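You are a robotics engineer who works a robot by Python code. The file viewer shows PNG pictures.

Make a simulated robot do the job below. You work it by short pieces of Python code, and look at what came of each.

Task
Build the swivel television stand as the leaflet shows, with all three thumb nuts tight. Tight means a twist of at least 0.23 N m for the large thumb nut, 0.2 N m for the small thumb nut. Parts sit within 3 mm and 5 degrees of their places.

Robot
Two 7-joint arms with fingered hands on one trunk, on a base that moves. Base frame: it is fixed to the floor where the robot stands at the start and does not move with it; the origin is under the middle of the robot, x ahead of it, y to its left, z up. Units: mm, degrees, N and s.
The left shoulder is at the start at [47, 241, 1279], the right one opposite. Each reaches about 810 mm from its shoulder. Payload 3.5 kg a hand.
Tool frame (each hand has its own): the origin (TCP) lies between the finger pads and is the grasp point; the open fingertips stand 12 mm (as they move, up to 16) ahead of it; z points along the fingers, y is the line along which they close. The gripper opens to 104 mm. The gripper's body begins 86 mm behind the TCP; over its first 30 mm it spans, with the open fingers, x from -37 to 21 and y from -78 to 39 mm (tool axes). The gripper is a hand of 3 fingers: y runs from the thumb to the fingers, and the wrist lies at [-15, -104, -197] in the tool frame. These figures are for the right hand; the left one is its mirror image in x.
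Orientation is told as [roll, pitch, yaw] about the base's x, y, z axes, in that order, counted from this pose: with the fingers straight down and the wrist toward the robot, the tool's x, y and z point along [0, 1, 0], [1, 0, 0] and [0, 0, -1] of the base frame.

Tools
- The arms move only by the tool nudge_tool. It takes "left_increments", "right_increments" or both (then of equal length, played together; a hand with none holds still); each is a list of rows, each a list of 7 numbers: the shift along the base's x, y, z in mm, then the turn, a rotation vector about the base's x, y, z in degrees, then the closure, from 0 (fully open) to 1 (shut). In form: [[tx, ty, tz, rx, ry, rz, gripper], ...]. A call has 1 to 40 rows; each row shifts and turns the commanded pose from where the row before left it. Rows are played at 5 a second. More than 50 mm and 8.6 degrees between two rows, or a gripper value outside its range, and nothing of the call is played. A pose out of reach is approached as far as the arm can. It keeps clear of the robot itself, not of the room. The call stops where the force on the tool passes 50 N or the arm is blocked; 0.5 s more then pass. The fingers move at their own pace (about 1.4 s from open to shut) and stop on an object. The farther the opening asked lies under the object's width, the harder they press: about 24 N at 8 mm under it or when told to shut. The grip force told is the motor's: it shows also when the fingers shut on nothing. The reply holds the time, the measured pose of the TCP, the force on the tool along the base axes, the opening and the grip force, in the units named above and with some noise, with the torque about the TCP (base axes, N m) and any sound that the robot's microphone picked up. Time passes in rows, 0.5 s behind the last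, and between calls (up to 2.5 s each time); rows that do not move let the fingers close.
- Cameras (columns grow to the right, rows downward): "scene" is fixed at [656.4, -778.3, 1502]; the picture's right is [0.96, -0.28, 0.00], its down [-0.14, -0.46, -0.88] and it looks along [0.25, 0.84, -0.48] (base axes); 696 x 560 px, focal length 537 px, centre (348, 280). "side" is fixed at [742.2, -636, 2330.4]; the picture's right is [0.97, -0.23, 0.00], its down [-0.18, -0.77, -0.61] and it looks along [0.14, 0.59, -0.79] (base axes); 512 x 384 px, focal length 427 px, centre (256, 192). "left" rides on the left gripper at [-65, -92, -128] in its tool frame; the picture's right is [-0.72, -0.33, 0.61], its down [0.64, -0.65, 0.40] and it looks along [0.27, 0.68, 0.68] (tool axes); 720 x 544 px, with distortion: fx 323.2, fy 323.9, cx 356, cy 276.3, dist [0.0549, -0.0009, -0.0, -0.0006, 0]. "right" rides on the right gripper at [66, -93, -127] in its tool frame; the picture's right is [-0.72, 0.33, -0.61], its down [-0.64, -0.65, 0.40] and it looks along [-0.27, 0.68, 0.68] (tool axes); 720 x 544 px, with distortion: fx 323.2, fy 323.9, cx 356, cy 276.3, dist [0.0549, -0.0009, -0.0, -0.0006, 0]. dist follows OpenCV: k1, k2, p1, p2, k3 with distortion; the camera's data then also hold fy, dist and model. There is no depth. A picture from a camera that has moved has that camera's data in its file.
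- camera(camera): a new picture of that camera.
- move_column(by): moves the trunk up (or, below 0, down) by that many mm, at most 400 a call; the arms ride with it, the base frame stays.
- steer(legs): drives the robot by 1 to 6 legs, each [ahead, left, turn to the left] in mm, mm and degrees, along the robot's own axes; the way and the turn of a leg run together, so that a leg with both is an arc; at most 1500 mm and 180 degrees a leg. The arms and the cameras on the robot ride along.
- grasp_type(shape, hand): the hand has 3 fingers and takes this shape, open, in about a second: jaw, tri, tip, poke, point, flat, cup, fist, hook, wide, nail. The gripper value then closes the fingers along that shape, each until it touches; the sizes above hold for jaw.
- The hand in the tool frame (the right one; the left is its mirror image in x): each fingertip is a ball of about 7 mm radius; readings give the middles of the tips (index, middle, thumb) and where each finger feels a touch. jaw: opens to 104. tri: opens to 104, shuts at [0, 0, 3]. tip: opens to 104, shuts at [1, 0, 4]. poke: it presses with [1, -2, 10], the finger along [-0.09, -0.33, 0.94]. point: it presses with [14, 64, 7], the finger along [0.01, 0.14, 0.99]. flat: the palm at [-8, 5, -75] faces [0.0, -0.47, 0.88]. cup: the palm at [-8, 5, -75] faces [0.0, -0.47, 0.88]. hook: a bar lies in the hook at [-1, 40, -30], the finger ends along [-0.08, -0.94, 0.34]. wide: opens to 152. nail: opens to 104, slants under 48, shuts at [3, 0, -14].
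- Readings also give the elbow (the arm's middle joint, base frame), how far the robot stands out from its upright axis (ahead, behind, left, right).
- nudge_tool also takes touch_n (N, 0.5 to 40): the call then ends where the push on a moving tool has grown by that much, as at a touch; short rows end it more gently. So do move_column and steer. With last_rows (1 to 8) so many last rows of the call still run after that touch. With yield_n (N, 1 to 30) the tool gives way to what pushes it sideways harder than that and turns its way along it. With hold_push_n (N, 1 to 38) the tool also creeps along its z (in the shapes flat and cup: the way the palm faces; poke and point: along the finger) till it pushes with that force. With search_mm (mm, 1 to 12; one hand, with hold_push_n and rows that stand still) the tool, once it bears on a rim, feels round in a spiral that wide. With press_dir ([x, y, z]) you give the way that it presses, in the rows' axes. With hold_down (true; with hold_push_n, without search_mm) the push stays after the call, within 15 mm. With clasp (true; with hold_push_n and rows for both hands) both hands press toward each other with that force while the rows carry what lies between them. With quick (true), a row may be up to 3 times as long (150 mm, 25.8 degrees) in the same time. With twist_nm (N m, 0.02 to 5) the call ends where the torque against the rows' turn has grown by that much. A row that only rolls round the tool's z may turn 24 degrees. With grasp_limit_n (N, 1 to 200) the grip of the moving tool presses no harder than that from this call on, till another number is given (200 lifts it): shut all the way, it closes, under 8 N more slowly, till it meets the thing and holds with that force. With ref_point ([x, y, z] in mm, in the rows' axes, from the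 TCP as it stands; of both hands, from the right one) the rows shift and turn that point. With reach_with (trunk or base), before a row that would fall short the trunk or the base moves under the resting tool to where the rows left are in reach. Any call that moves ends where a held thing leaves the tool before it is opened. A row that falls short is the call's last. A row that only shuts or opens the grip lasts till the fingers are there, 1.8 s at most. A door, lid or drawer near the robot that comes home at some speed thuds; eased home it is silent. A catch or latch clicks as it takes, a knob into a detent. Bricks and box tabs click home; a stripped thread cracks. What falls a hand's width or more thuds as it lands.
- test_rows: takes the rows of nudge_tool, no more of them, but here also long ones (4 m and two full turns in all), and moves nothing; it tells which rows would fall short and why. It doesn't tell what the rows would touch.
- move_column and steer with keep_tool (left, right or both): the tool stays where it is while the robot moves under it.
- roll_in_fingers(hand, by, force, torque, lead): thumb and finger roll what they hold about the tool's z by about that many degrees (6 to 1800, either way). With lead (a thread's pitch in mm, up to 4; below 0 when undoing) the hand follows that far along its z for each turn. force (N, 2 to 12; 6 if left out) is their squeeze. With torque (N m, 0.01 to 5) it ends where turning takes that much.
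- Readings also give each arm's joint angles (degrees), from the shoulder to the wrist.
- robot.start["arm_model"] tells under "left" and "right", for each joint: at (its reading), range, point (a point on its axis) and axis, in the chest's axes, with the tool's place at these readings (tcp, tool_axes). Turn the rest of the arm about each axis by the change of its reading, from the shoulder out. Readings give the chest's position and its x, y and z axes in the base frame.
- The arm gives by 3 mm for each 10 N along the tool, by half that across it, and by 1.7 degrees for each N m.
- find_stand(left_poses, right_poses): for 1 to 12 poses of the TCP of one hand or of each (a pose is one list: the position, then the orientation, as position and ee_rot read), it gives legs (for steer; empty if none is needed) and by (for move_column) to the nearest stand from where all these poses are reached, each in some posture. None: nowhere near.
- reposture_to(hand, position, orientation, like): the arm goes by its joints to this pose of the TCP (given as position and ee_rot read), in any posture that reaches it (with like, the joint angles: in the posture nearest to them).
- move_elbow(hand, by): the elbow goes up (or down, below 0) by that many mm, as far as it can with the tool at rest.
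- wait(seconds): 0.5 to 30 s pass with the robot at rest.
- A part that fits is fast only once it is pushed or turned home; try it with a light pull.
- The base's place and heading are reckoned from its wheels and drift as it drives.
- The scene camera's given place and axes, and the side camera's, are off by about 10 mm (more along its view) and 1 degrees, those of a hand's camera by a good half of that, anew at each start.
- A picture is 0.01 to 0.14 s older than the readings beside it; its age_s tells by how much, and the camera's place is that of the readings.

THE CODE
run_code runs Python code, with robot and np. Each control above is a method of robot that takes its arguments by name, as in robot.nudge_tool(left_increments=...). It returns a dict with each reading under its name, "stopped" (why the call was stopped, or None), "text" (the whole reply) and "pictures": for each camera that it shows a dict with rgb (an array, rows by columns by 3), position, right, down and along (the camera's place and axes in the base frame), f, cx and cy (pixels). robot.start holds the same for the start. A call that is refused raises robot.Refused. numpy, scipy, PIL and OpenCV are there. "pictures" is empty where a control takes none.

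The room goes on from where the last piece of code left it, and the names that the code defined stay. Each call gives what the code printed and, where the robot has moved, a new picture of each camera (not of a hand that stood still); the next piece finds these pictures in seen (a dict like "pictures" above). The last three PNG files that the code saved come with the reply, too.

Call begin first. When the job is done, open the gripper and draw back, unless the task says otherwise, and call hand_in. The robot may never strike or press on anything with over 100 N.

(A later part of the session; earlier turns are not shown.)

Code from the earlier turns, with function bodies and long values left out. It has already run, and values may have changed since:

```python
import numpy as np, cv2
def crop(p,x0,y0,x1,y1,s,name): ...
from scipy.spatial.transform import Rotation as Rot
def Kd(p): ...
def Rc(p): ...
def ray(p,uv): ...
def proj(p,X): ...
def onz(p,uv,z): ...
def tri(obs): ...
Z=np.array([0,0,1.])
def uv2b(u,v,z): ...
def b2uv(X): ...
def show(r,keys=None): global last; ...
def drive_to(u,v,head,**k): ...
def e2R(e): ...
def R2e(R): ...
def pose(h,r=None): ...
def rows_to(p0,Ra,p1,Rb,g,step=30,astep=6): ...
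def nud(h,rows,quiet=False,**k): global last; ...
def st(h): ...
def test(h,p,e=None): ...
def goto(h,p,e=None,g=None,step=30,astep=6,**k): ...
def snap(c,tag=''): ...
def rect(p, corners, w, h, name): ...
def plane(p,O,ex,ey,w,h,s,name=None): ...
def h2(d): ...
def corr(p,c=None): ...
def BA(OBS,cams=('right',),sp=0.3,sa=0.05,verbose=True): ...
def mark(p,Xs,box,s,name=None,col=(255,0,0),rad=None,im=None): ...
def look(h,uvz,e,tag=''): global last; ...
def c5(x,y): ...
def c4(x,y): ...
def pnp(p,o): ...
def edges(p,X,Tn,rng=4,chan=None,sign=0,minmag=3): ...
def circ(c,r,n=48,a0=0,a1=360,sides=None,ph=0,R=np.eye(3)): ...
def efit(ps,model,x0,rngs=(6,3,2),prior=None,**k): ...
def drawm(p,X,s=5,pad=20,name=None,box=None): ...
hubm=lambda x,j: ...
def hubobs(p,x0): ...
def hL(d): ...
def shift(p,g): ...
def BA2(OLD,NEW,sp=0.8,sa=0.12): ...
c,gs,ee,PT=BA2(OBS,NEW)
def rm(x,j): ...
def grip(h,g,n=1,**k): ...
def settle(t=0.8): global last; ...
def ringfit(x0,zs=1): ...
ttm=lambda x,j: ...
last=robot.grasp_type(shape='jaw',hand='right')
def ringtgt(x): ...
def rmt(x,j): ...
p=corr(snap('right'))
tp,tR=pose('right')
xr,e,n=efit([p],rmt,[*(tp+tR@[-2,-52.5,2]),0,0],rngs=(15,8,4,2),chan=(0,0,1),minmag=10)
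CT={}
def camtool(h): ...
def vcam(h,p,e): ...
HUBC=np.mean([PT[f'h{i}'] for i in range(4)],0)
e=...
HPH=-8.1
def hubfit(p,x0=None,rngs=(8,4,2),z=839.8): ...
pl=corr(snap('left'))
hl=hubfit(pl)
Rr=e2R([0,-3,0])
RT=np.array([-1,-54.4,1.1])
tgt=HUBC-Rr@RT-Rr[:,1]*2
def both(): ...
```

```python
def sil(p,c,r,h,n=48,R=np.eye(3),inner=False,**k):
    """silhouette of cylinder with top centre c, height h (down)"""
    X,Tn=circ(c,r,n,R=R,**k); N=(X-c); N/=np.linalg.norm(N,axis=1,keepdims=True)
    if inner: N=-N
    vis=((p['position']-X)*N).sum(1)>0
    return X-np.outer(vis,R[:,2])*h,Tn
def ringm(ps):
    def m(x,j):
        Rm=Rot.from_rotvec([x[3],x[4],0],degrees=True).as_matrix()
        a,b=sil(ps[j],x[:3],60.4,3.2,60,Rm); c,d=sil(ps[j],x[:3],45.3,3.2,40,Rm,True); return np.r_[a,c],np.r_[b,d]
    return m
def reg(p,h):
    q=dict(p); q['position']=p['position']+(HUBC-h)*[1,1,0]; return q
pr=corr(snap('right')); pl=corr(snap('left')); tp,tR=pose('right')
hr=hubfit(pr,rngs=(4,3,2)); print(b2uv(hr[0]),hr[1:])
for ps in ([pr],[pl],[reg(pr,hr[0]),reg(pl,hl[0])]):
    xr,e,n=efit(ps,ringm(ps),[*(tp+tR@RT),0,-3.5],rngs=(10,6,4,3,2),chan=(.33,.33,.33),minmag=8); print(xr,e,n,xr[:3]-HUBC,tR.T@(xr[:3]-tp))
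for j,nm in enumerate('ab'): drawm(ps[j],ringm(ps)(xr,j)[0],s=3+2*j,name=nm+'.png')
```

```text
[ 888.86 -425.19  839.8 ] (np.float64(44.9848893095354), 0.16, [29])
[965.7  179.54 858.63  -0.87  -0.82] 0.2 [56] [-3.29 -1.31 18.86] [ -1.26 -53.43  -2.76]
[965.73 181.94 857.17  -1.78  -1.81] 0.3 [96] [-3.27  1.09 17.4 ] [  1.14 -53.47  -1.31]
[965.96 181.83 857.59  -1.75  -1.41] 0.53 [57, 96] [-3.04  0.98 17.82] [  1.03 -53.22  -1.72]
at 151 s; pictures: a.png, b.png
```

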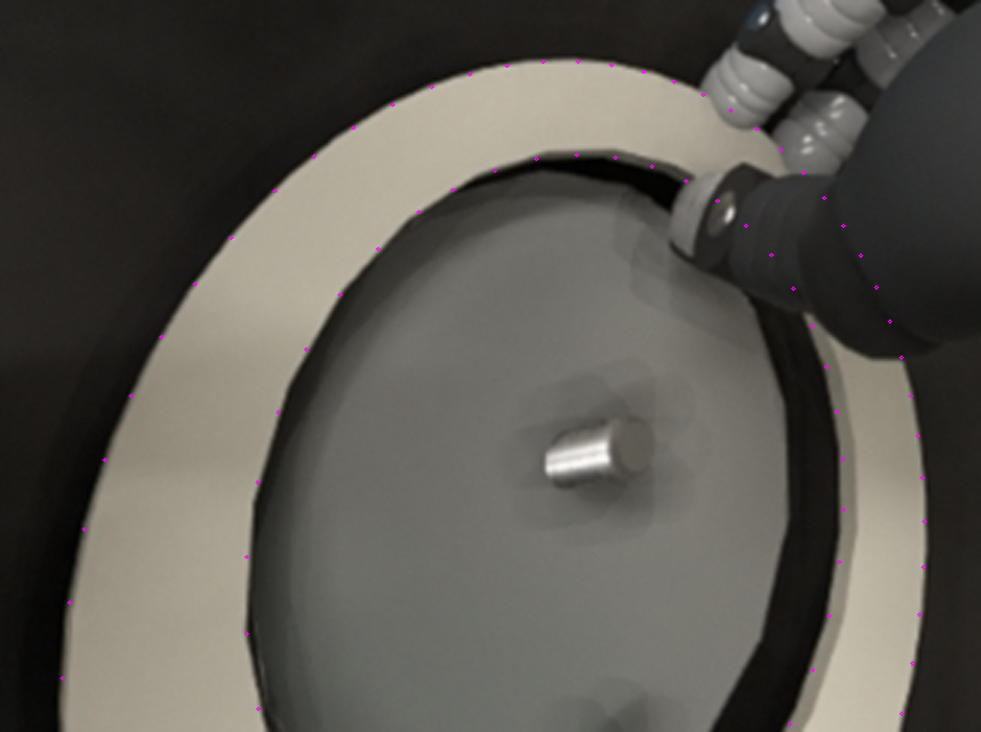

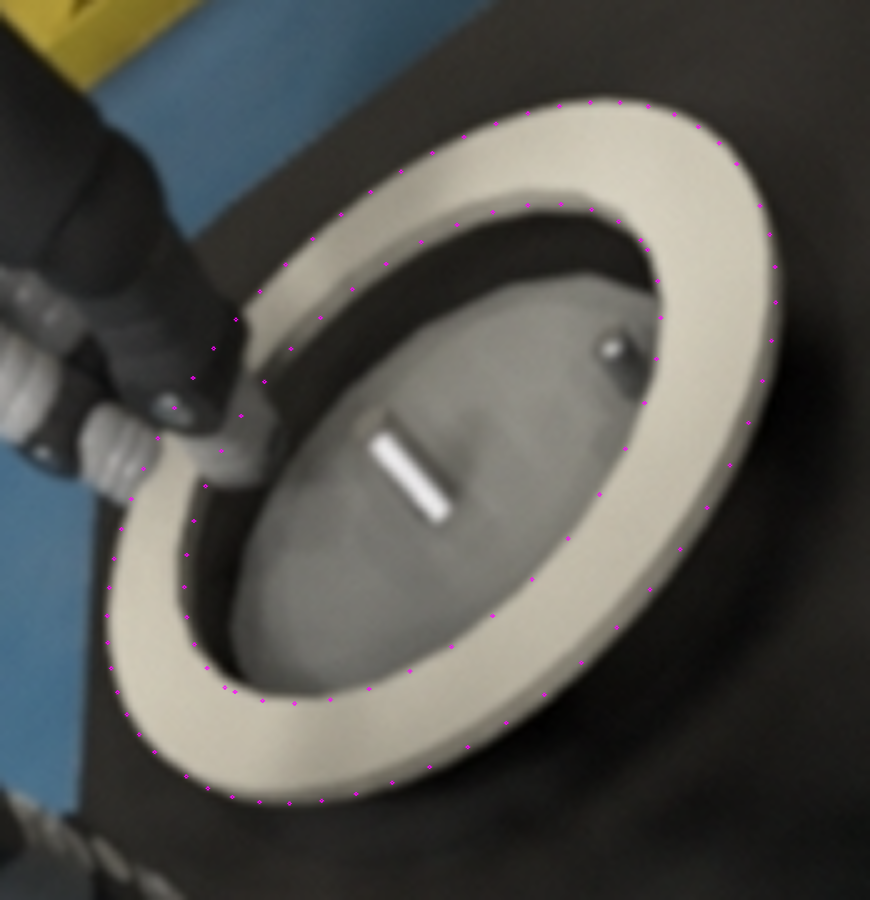

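```python
nud('right',[[1.3,-1,-2,0,-2.5,0,1],[0,0,-2,0,0,0,1]]); settle()
def ringnow(x0):
    pr=corr(snap('right')); pl=corr(snap('left')); hr=hubfit(pr,rngs=(4,3,2)); ps=[reg(pr,hr[0]),reg(pl,hl[0])]
    xr,e,n=efit(ps,ringm(ps),x0,rngs=(8,5,3,2),chan=(.33,.33,.33),minmag=8); print('ring-hub',xr[:3]-HUBC,'tilt',xr[3:],e,n,hr[1:])
    for j,nm in enumerate('ab'): drawm(ps[j],ringm(ps)(xr,j)[0],s=3+2*j,name=nm+'.png')
    return xr
xr=ringnow(xr+[1.3,-1,-6,0,-2.5])
r=nud('right',[[0,0,-1,0,0,0,1]]*12,touch_n=2); settle(); st('right'); 
xr=ringnow([*xr[:2],844,0,-3])
```

```text
right stop: None |uv [ 932.8 -455.5  852.7] [0.0, -5.3, 0.2] F [0.6, 0.2, 0.2] T [0.01, 0.01, 0.02] w 5.2 gf 12.3
   right_touch [[5.3, 5.7, 4.6], [-10.6, 5.0, 4.1], [0.6, -6.7, 2.9]]
ring-hub [-1.01  0.18 10.71] tilt [-1.12 -3.82] 0.47 [57, 95] (np.float64(44.50851803731067), 0.27, [32])
right stop: stopped in row 4 (right hand): the force on the tool changed by as much as was asked; the commanded pose now lies on the row's line, as far along as the tool got |uv [ 931.5 -453.7  852.8] [0.0, -5.2, 0.2] F [0.5, 1.0, 0.9] T [-0.02, 0.02, -0.01] w 5.2 gf 12.1
   right_touch [[4.7, 6.2, 5.0], [-11.6, 5.0, 4.3], [0.7, -8.3, 3.9]]
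right stop: None |uv [ 931.5 -453.7  852.8] [0.0, -5.2, 0.2] F [-0.3, -0.4, 0.1] T [-0.01, 0.0, -0.02] w 5.2 gf 12.7
   right_touch [[5.4, 6.3, 5.0], [-11.1, 5.6, 4.9], [-0.3, -7.1, 3.9]]
ring-hub [-1.51 -0.46  9.55] tilt [-0.92 -3.53] 0.51 [57, 95] (np.float64(44.20573461401045), 0.24, [30])
at 154 s; pictures: scene, right, side, a.png, b.png
```

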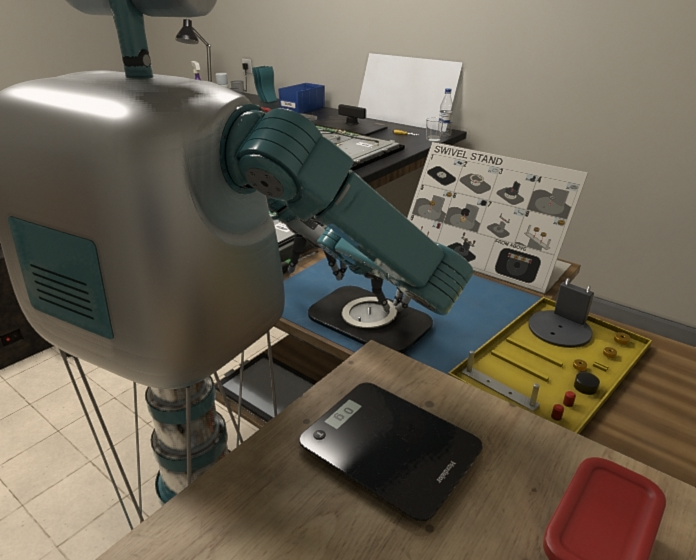

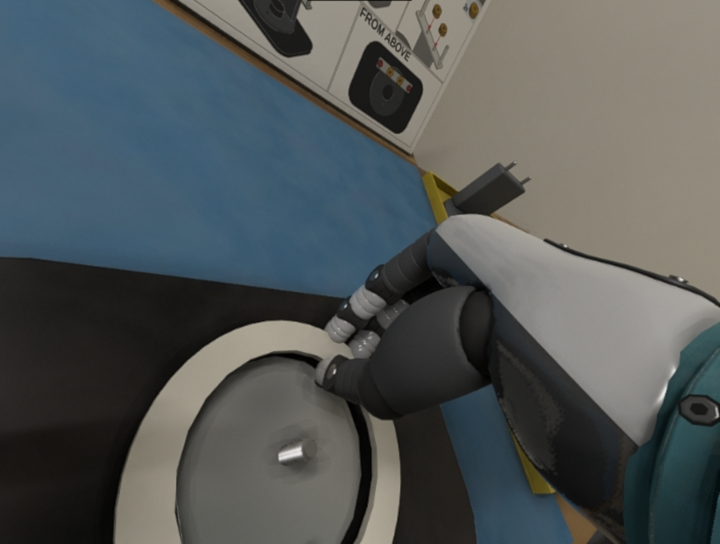

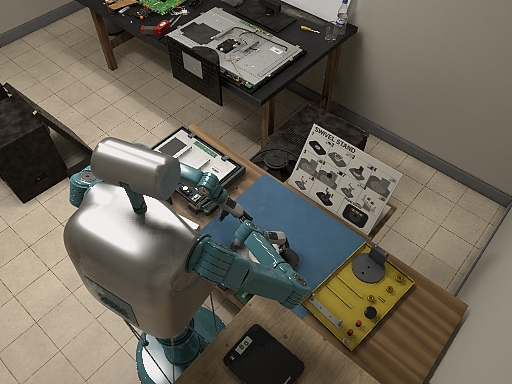

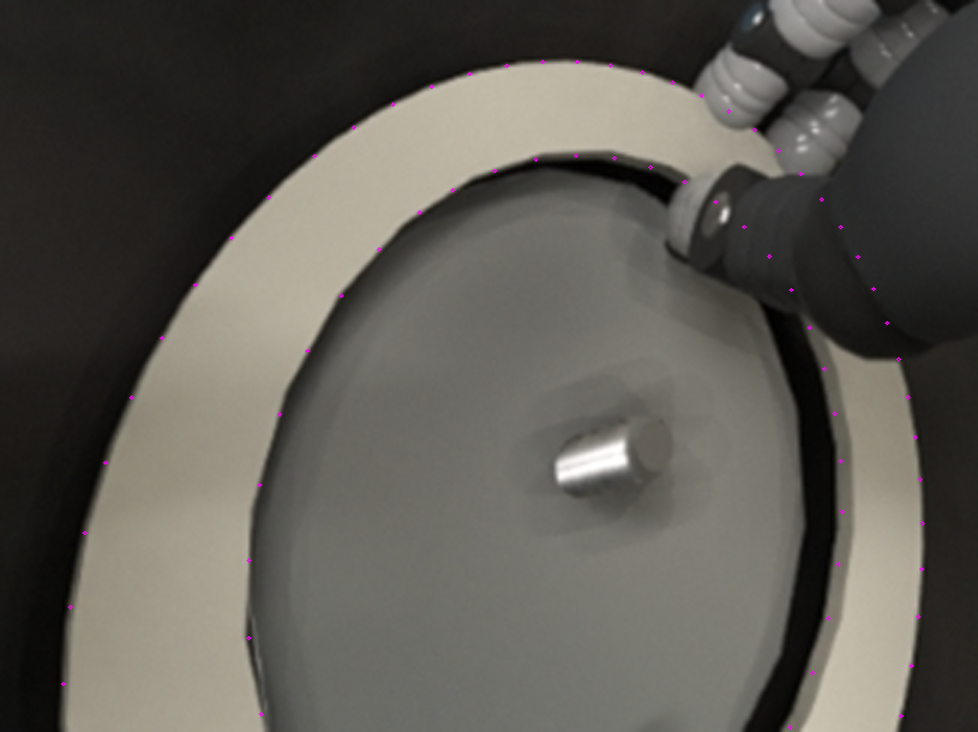

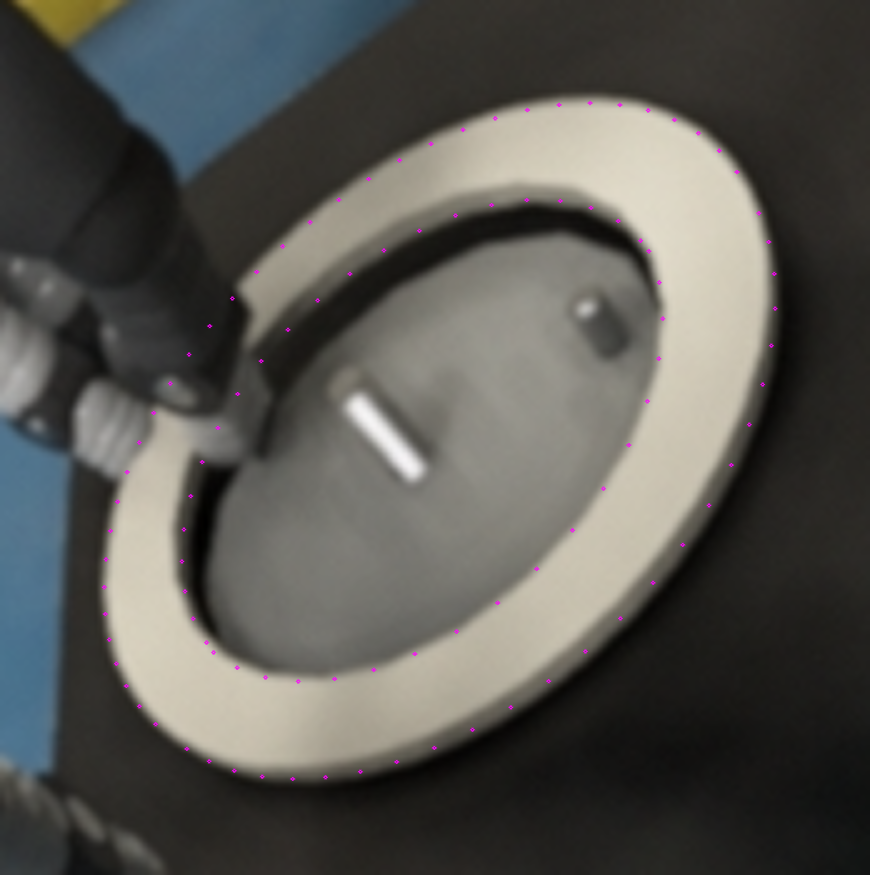

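```python
def st(h):
    r=last; s=r['stopped']; print(h,'stop:',s and s[:90],'|uv',b2uv(r[h+'_position']).round(1),r[h+'_ee_rot'],'F',r[h+'_force'],'T',r[h+'_wrist_torque'],'w',r[h+'_grip_width'],'gf',r[h+'_grip_force'])
    for kk in r:
        if 'sound' in kk or 'heard' in kk: print('  ',kk,r[kk])
r=nud('right',[[0,0,-1,0,0,0,1]]*10,touch_n=3.5); settle(); st('right'); print(last['right_touch'])
xr=ringnow([*xr[:2],844,-1,-3.5])
```

```text
right stop: stopped in row 3 (right hand): the force on the tool changed by as much as was asked; the  |uv [ 931.7 -453.4  852.7] [0.0, -5.2, 0.2] F [-0.7, 0.0, 0.1] T [-0.04, 0.0, 0.06] w 6.0 gf 11.7
right stop: None |uv [ 931.7 -453.4  852.7] [0.0, -5.2, 0.2] F [-0.3, -0.7, 0.3] T [0.03, 0.01, 0.0] w 6.0 gf 12.3
[[5.4, 4.2, 3.8], [-10.8, 5.6, 3.6], [-1.2, -7.7, 2.9]]
ring-hub [-2.04 -1.53  9.88] tilt [-0.48 -3.58] 0.5 [53, 97] (np.float64(44.2942523081709), 0.19, [24])
at 156 s; pictures: scene, side, a.png, b.png
```

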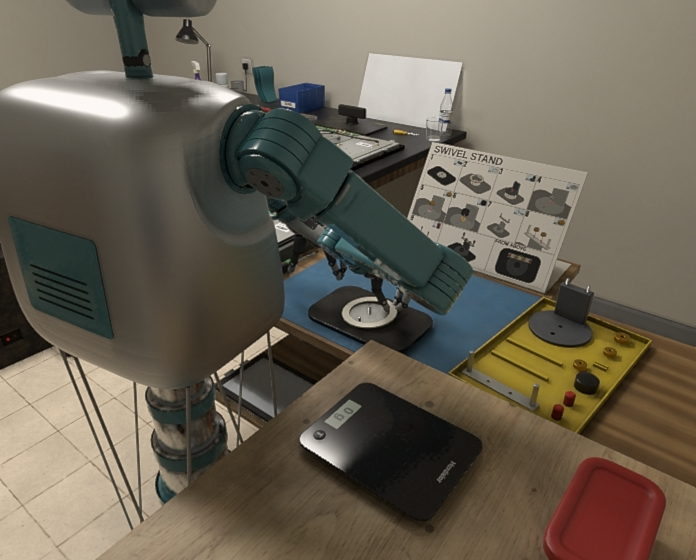

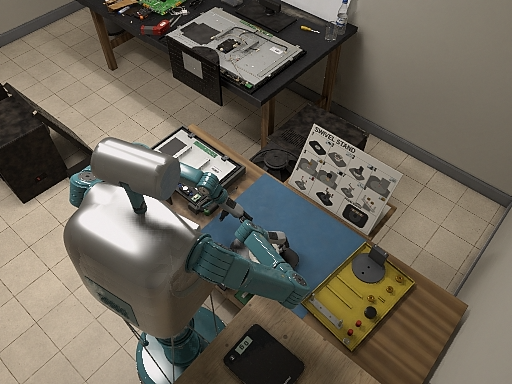

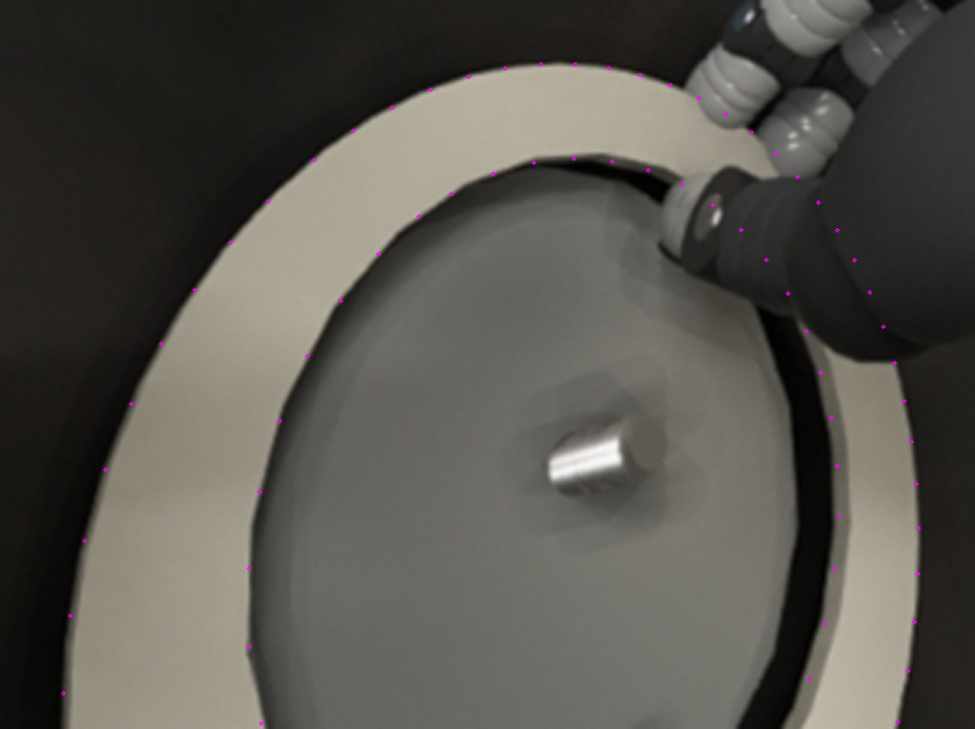

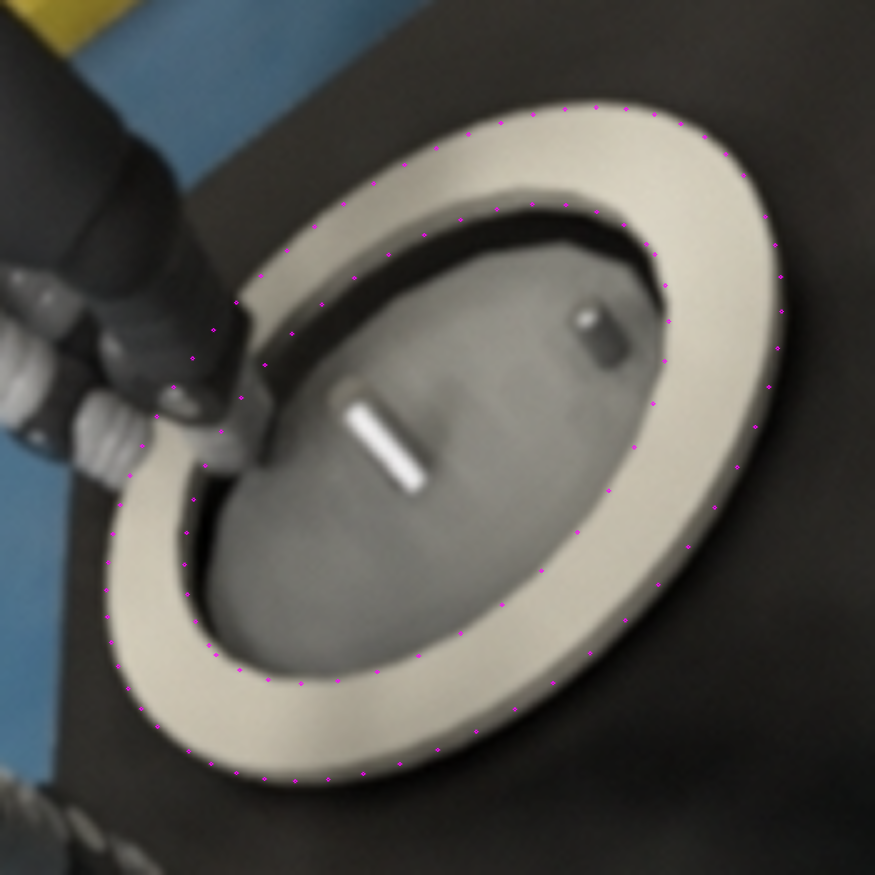

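```python
nud('right',[[.3,.8,1.5,0,0,0,1],[0,0,0,0,-1.5,0,1],[0,0,0,0,-1.5,0,1]]); settle(); 
xr=ringnow(xr+[.3,.8,-1.5,0,-3])
```

```text
right stop: None |uv [ 932.3 -453.4  854.4] [0.1, -8.3, 0.2] F [-0.1, 0.7, -0.2] T [0.0, 0.02, -0.02] w 6.0 gf 12.2
ring-hub [-1.34 -0.69  9.28] tilt [-0.44 -5.88] 0.37 [54, 97] (np.float64(44.48681475575565), 0.13, [28])
at 158 s; pictures: scene, right, side, a.png, b.png
```

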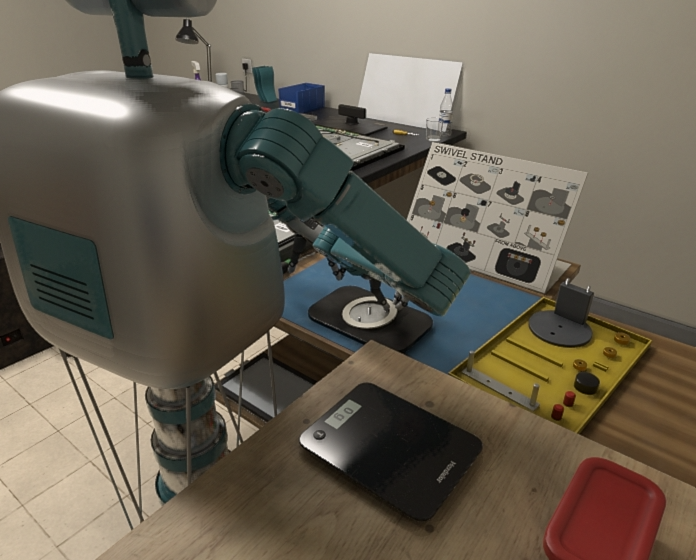

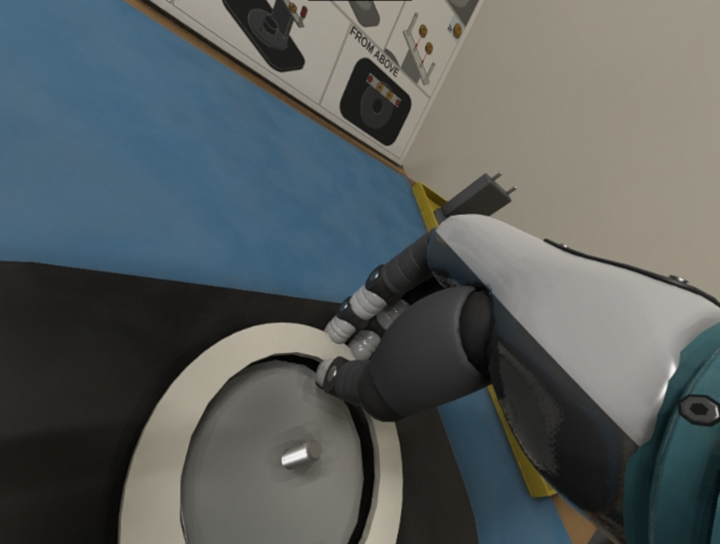

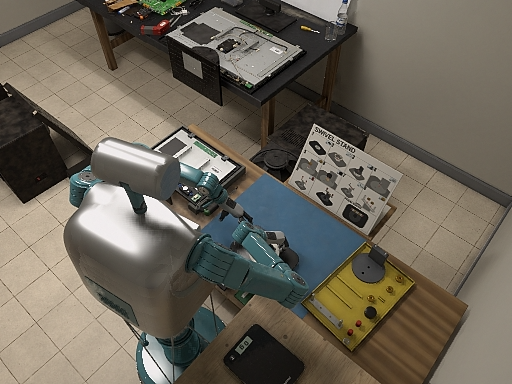

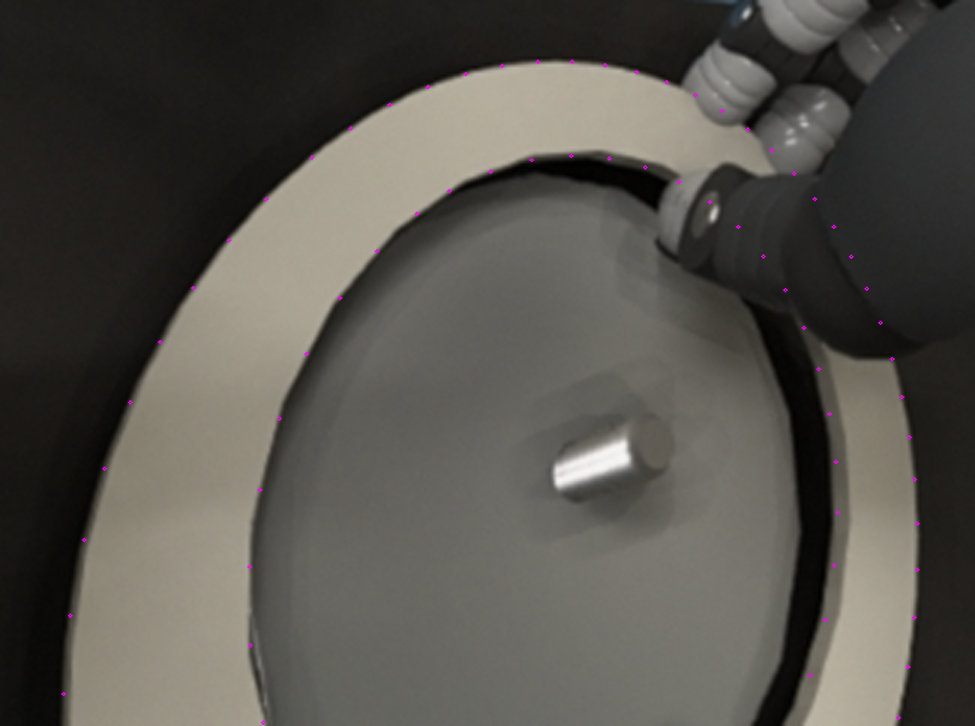

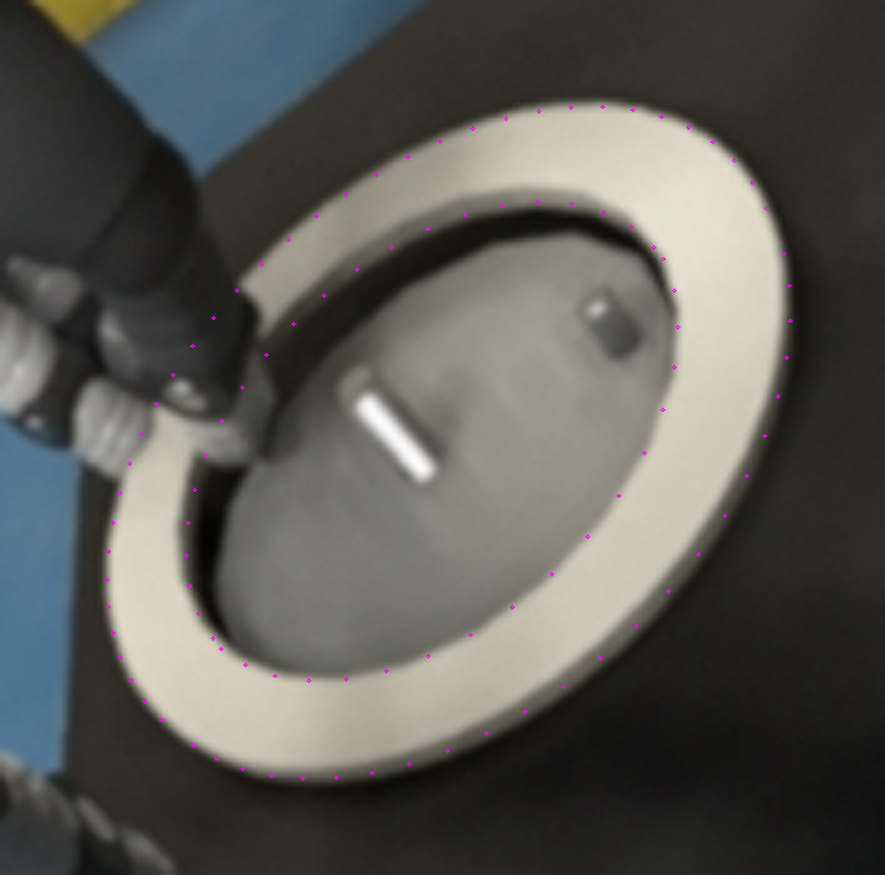

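```python
nud('right',[[0,.6,0,0,-1,0,1],[0,0,-.8,0,-1,0,1]]); settle(); st('right')
xr=ringnow(xr+[.3,.6,-2.5,0,-2])
```

```text
right stop: None |uv [ 933.8 -452.6  853.1] [0.1, -10.3, 0.2] F [0.5, -0.4, 2.2] T [-0.02, 0.07, 0.01] w 5.0 gf 11.9
right stop: None |uv [ 933.7 -452.7  853.1] [0.2, -10.3, 0.2] F [0.8, 0.3, 3.2] T [-0.03, 0.09, 0.02] w 5.0 gf 11.8
ring-hub [-0.69  0.45  9.37] tilt [-0.83 -5.67] 0.41 [55, 96] (np.float64(44.64134311088868), 0.19, [30])
at 160 s; pictures: scene, side, a.png, b.png
```

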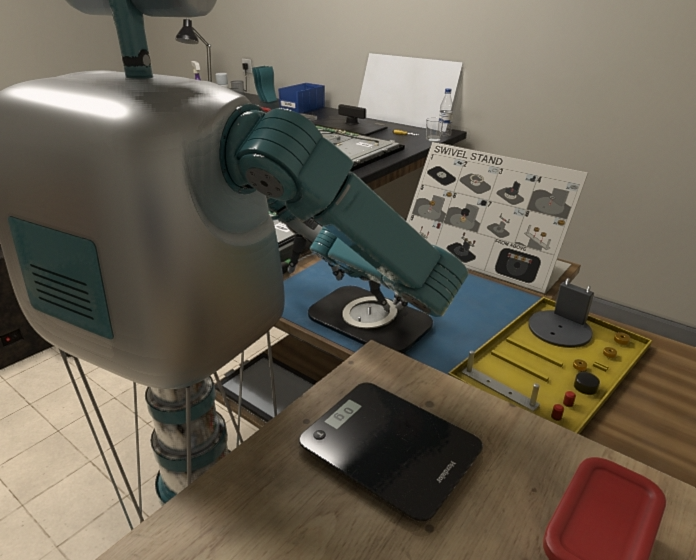

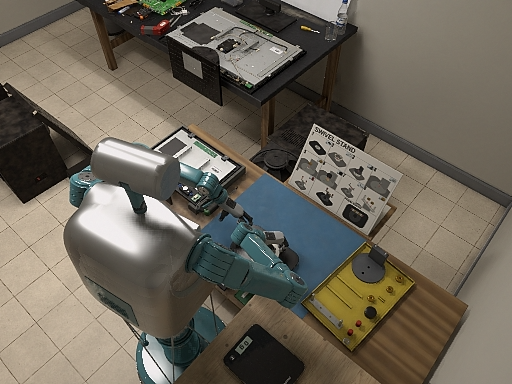

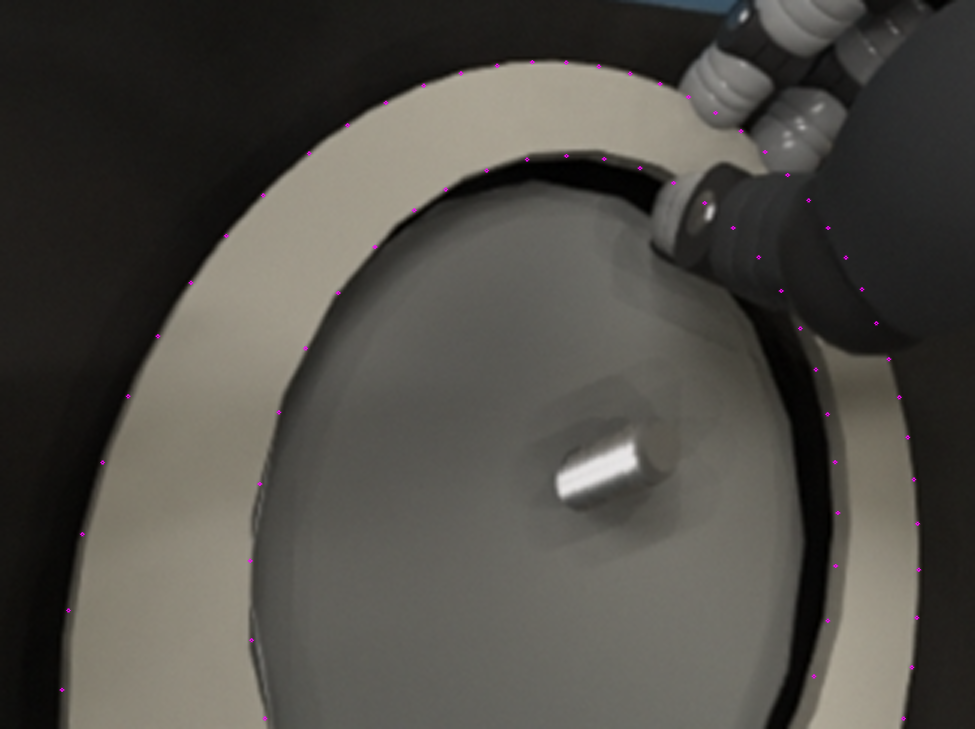

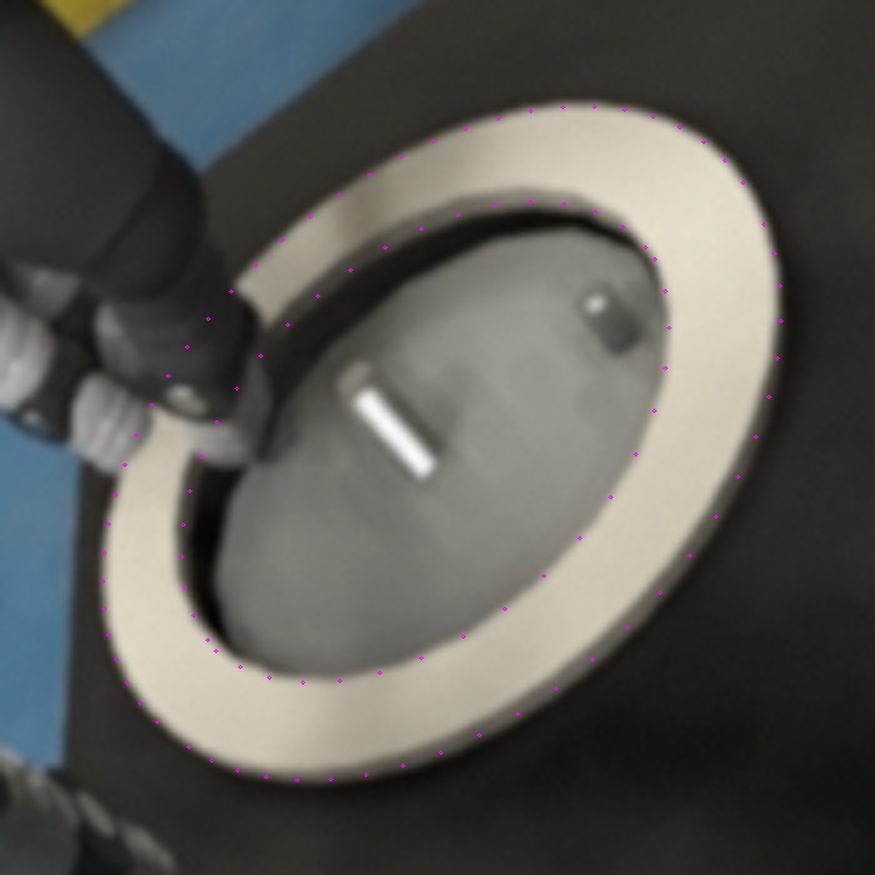

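```python
nud('right',[[0,0,.5,0,0,0,1]]); grip('right',.75); settle(); 
nud('right',[[0,0,8,0,0,0,.75]]*4); 
goto('right',uv2b(915,-490,900),[0,0,25]); settle(1)
xr=ringnow([*HUBC[:2],841,0,0])
```

```text
right stop: None |uv [ 933.7 -452.7  853.1] [0.2, -10.3, 0.2] F [-0.8, -0.2, 2.3] T [0.02, 0.06, -0.01] w 5.0 gf 12.1
right stop: None |uv [ 932.9 -453.5  855. ] [0.2, -10.4, 0.1] F [1.8, -0.4, 5.6] T [0.0, 0.07, -0.01] w 29.3 gf 0.0
right stop: None |uv [ 932.5 -454.   885.6] [0.1, -10.4, 0.2] F [0.2, -0.4, 1.2] T [0.0, -0.02, 0.03] w 24.6 gf 0.1
right stop: None |uv [ 915.  -489.6  900. ] [-0.3, 0.2, 25.1] F [-0.3, 0.2, 0.0] T [-0.03, 0.0, 0.0] w 24.6 gf 0.0
ring-hub [0.23 0.58 2.96] tilt [-0.46 -0.17] 0.44 [93, 100] (np.float64(45.246244865844695), 0.48, [48])
at 166 s; pictures: scene, right, side, a.png, b.png
```

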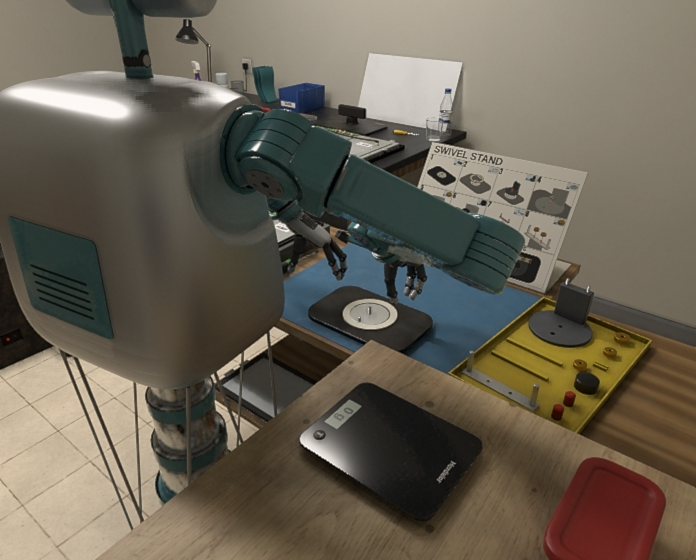

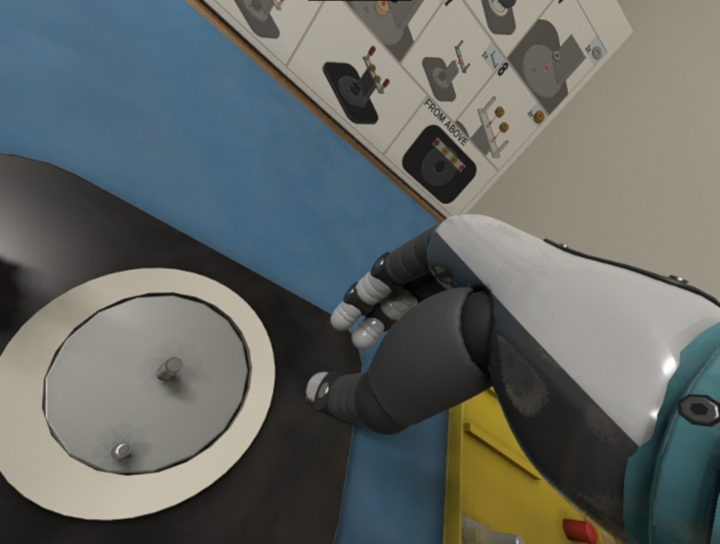

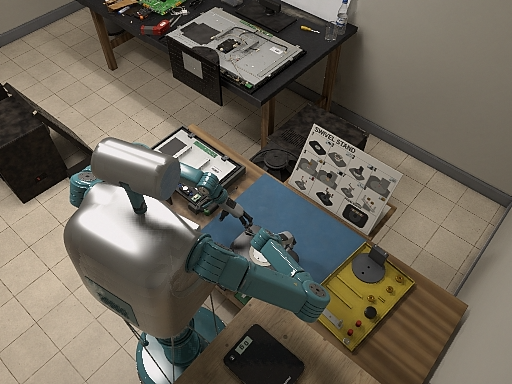

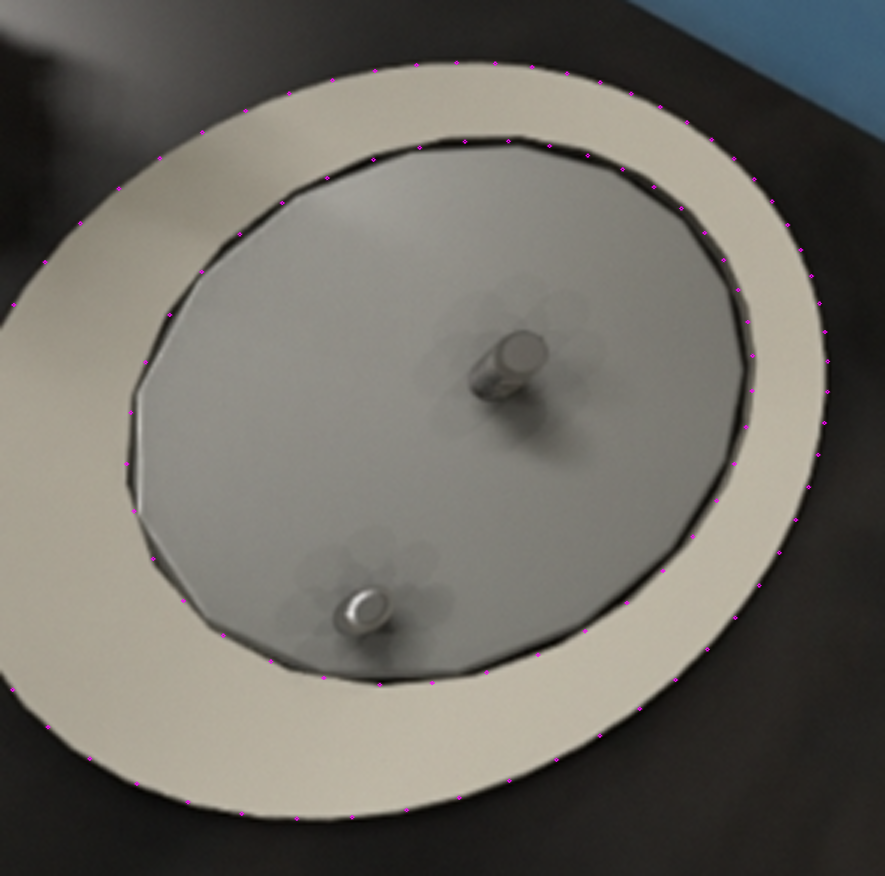

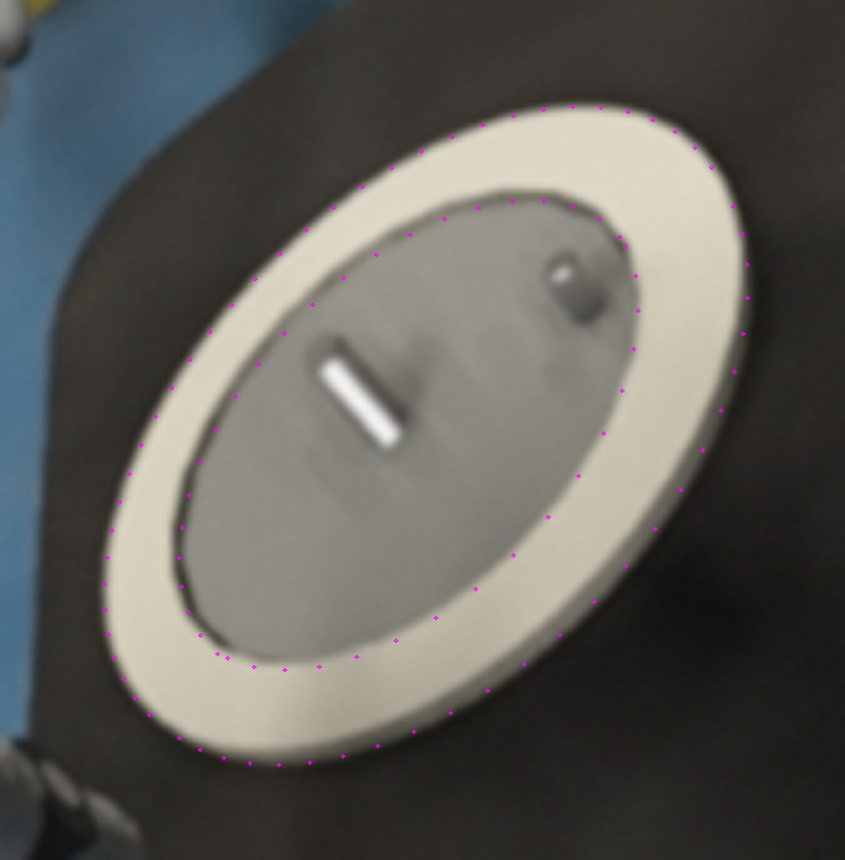

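```python
print(b2uv(xr[:3])); RINGP=xr
goto('right',uv2b(960,-560,980),[0,0,25],g=.55); goto('right',uv2b(1120,-790,975),[0,0,25]); settle(1); pa=corr(snap('right'))
goto('right',uv2b(1160,-771,950),[0,0,30.3],step=12); settle(1); pb=corr(snap('right')); print(last['right_joint angles'])
def box(c,yaw,dx,dy,z0,z1):
    # c centre xy, yaw of +depth axis; returns edge points
    a=np.radians(yaw); ey=np.array([np.cos(a),np.sin(a),0]); ex=np.array([-np.sin(a),np.cos(a),0]); c=np.array([c[0],c[1],0.]); X=[]
    for t in np.linspace(-1,1,9):
        for s in (-1,1):
            for z in (z0,z1): X+= [c+ex*dx/2*t+ey*dy/2*s+Z*z, c+ex*dx/2*s+ey*dy/2*t+Z*z]
            for s2 in (-1,1): X.append(c+ex*dx/2*s+ey*dy/2*s2+Z*((z0+z1)/2+t*(z1-z0)/2))
    return np.array(X)
NC=(PT['sL']+PT['sR'])/2
for p,nm in ((pa,'a'),(pb,'b')): drawm(p,np.r_[box(NC,30.3,66,18,835,910),[PT['sL'],PT['sR'],PT['tc'],PT['tp']]],s=4,name=nm+'.png')
```

```text
[ 890.76 -422.92  842.73]
right stop: None |uv [ 962.  -559.8  980. ] [0.3, 0.2, 25.1] F [-0.3, 0.4, -0.6] T [0.01, -0.04, -0.02] w 43.7 gf 0.2
right stop: None |uv [1117.3 -789.4  975.2] [0.1, 0.1, 25.2] F [-0.2, 0.3, -0.8] T [-0.05, -0.02, -0.02] w 43.7 gf 0.2
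right stop: None |uv [1161.3 -770.9  950.5] [0.0, -0.1, 30.2] F [-0.1, -0.5, -1.3] T [0.0, -0.01, -0.01] w 43.7 gf 0.0
[61.2, 56.5, -52.9, 41.5, 74.8, -45.5, -4.7]
at 173 s; pictures: scene, right, side, a.png, b.png
```

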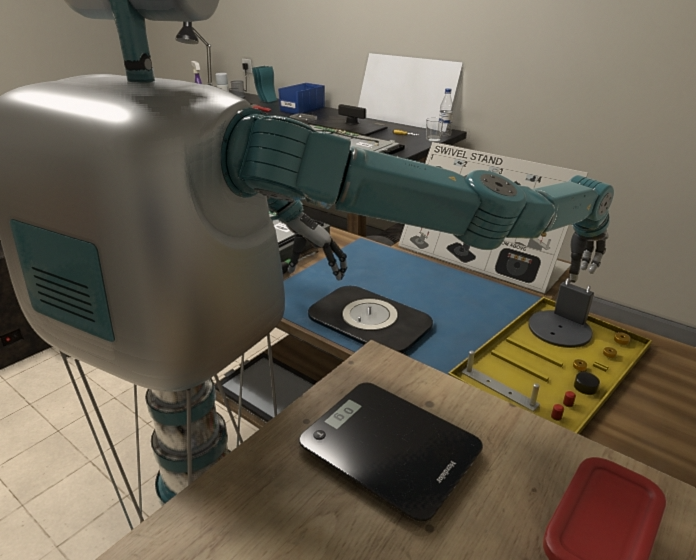

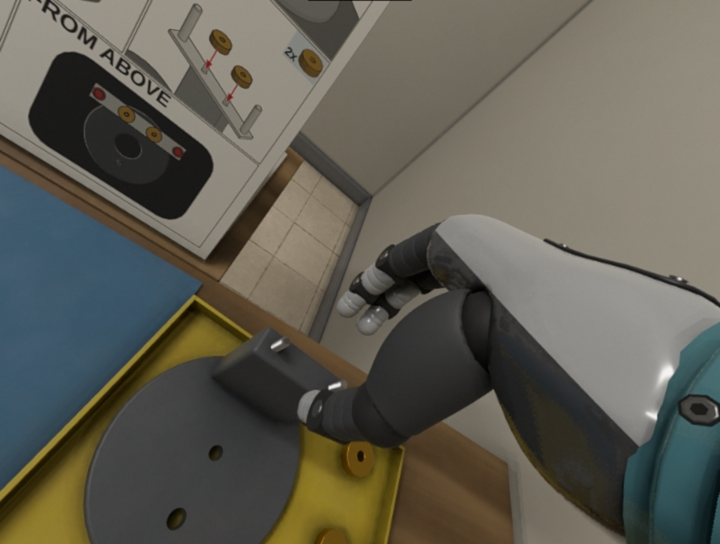

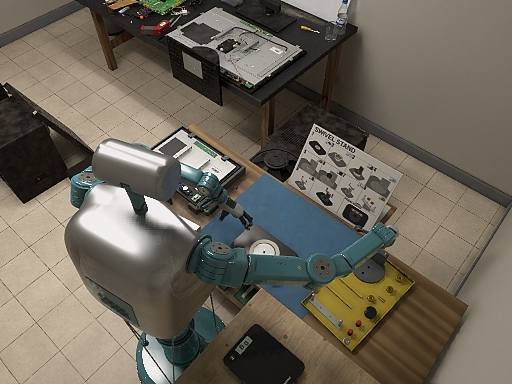

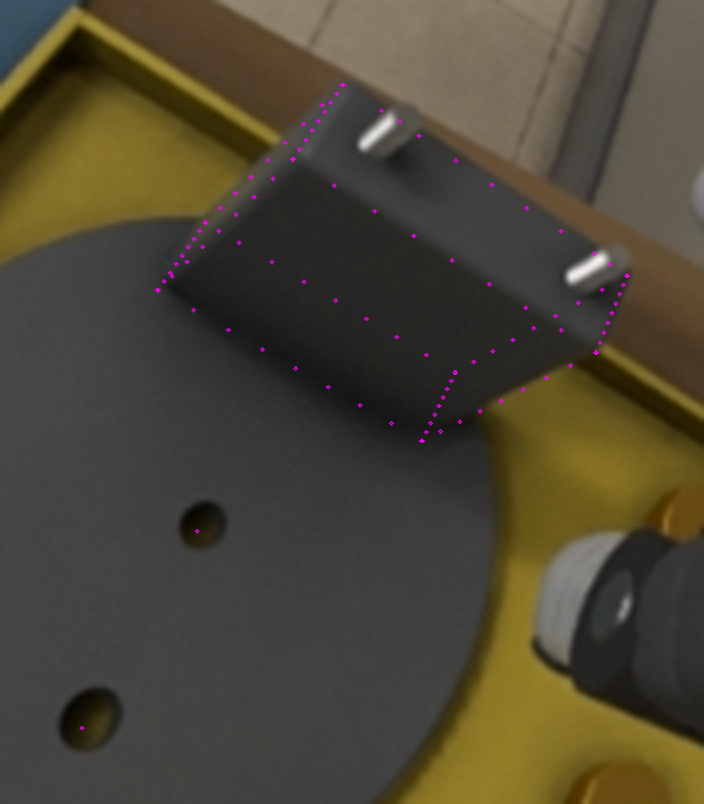

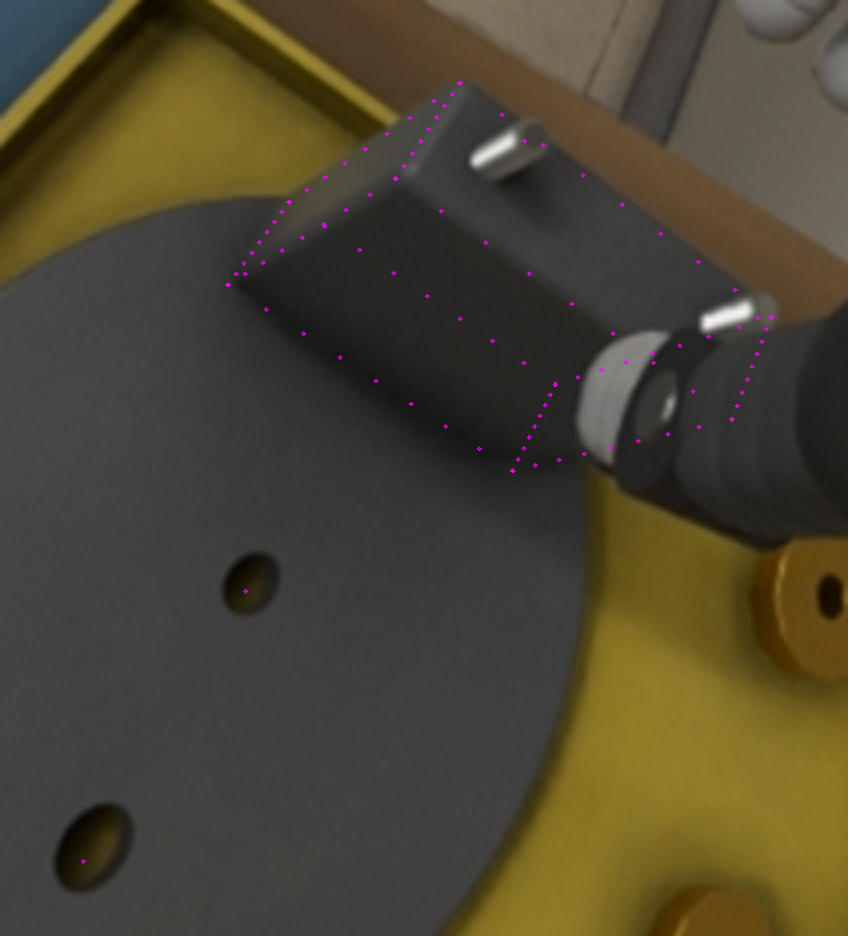

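```python
Rr=e2R([0,0,30.3]); tgt=NC+uv2b(1,-.7,0)+Rr[:,0]*1.2+Rr[:,1]*1.3
goto('right',[tgt[0],tgt[1],915],Rr,step=12); goto('right',[tgt[0],tgt[1],891],Rr,step=5,touch_n=5); settle(); st('right'); F0=last['right_force']
grip('right',1,grasp_limit_n=200); settle(); st('right'); print(last['right_fingertips'],last['right_touch'])
nud('right',[[0,0,4,0,0,0,1]]*6); settle(1.5); st('right'); print(last['right_fingertips'],last['right_touch'])
```

```text
right stop: None |uv [1161.6 -773.2  914.6] [0.0, -0.1, 30.2] F [0.4, -0.3, 0.2] T [-0.03, 0.01, 0.01] w 43.7 gf 0.1
right stop: None |uv [1162.5 -770.4  890.3] [0.0, -0.1, 30.2] F [0.0, 0.2, -0.3] T [0.02, 0.04, -0.02] w 43.7 gf 0.1
right stop: None |uv [1162.5 -770.4  890.5] [0.0, -0.1, 30.2] F [0.0, 0.6, 0.6] T [0.03, 0.04, 0.01] w 43.7 gf 0.1
right stop: None |uv [1162.4 -770.5  890.1] [0.0, -0.1, 30.2] F [0.7, 0.2, 0.3] T [0.02, 0.03, 0.01] w 11.5 gf 23.3
right stop: None |uv [1162.4 -770.4  890. ] [0.1, -0.1, 30.3] F [0.5, 0.0, 0.3] T [0.05, 0.02, 0.01] w 11.4 gf 24.0
[[5.3, 13.1, 3.3], [-11.9, 12.7, 4.0], [-0.4, -15.8, 3.5]] [[5.1, 9.9, 3.6], [-11.5, 9.4, 4.0], [0.0, -10.7, 3.1]]
right stop: None |uv [1164.5 -771.7  914.9] [0.0, -0.1, 30.1] F [-0.6, 0.0, -2.8] T [0.04, -0.06, -0.03] w 11.3 gf 23.9
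right stop: None |uv [1164.9 -771.3  914.8] [0.0, -0.2, 30.1] F [-0.1, -0.2, -2.8] T [-0.01, -0.04, 0.0] w 11.3 gf 24.0
[[5.3, 13.1, 3.3], [-11.9, 12.7, 4.0], [-0.4, -15.8, 3.5]] [[5.1, 8.8, 3.5], [-10.8, 9.4, 4.4], [0.1, -10.4, 3.0]]
at 182 s; pictures: scene, right, side
```

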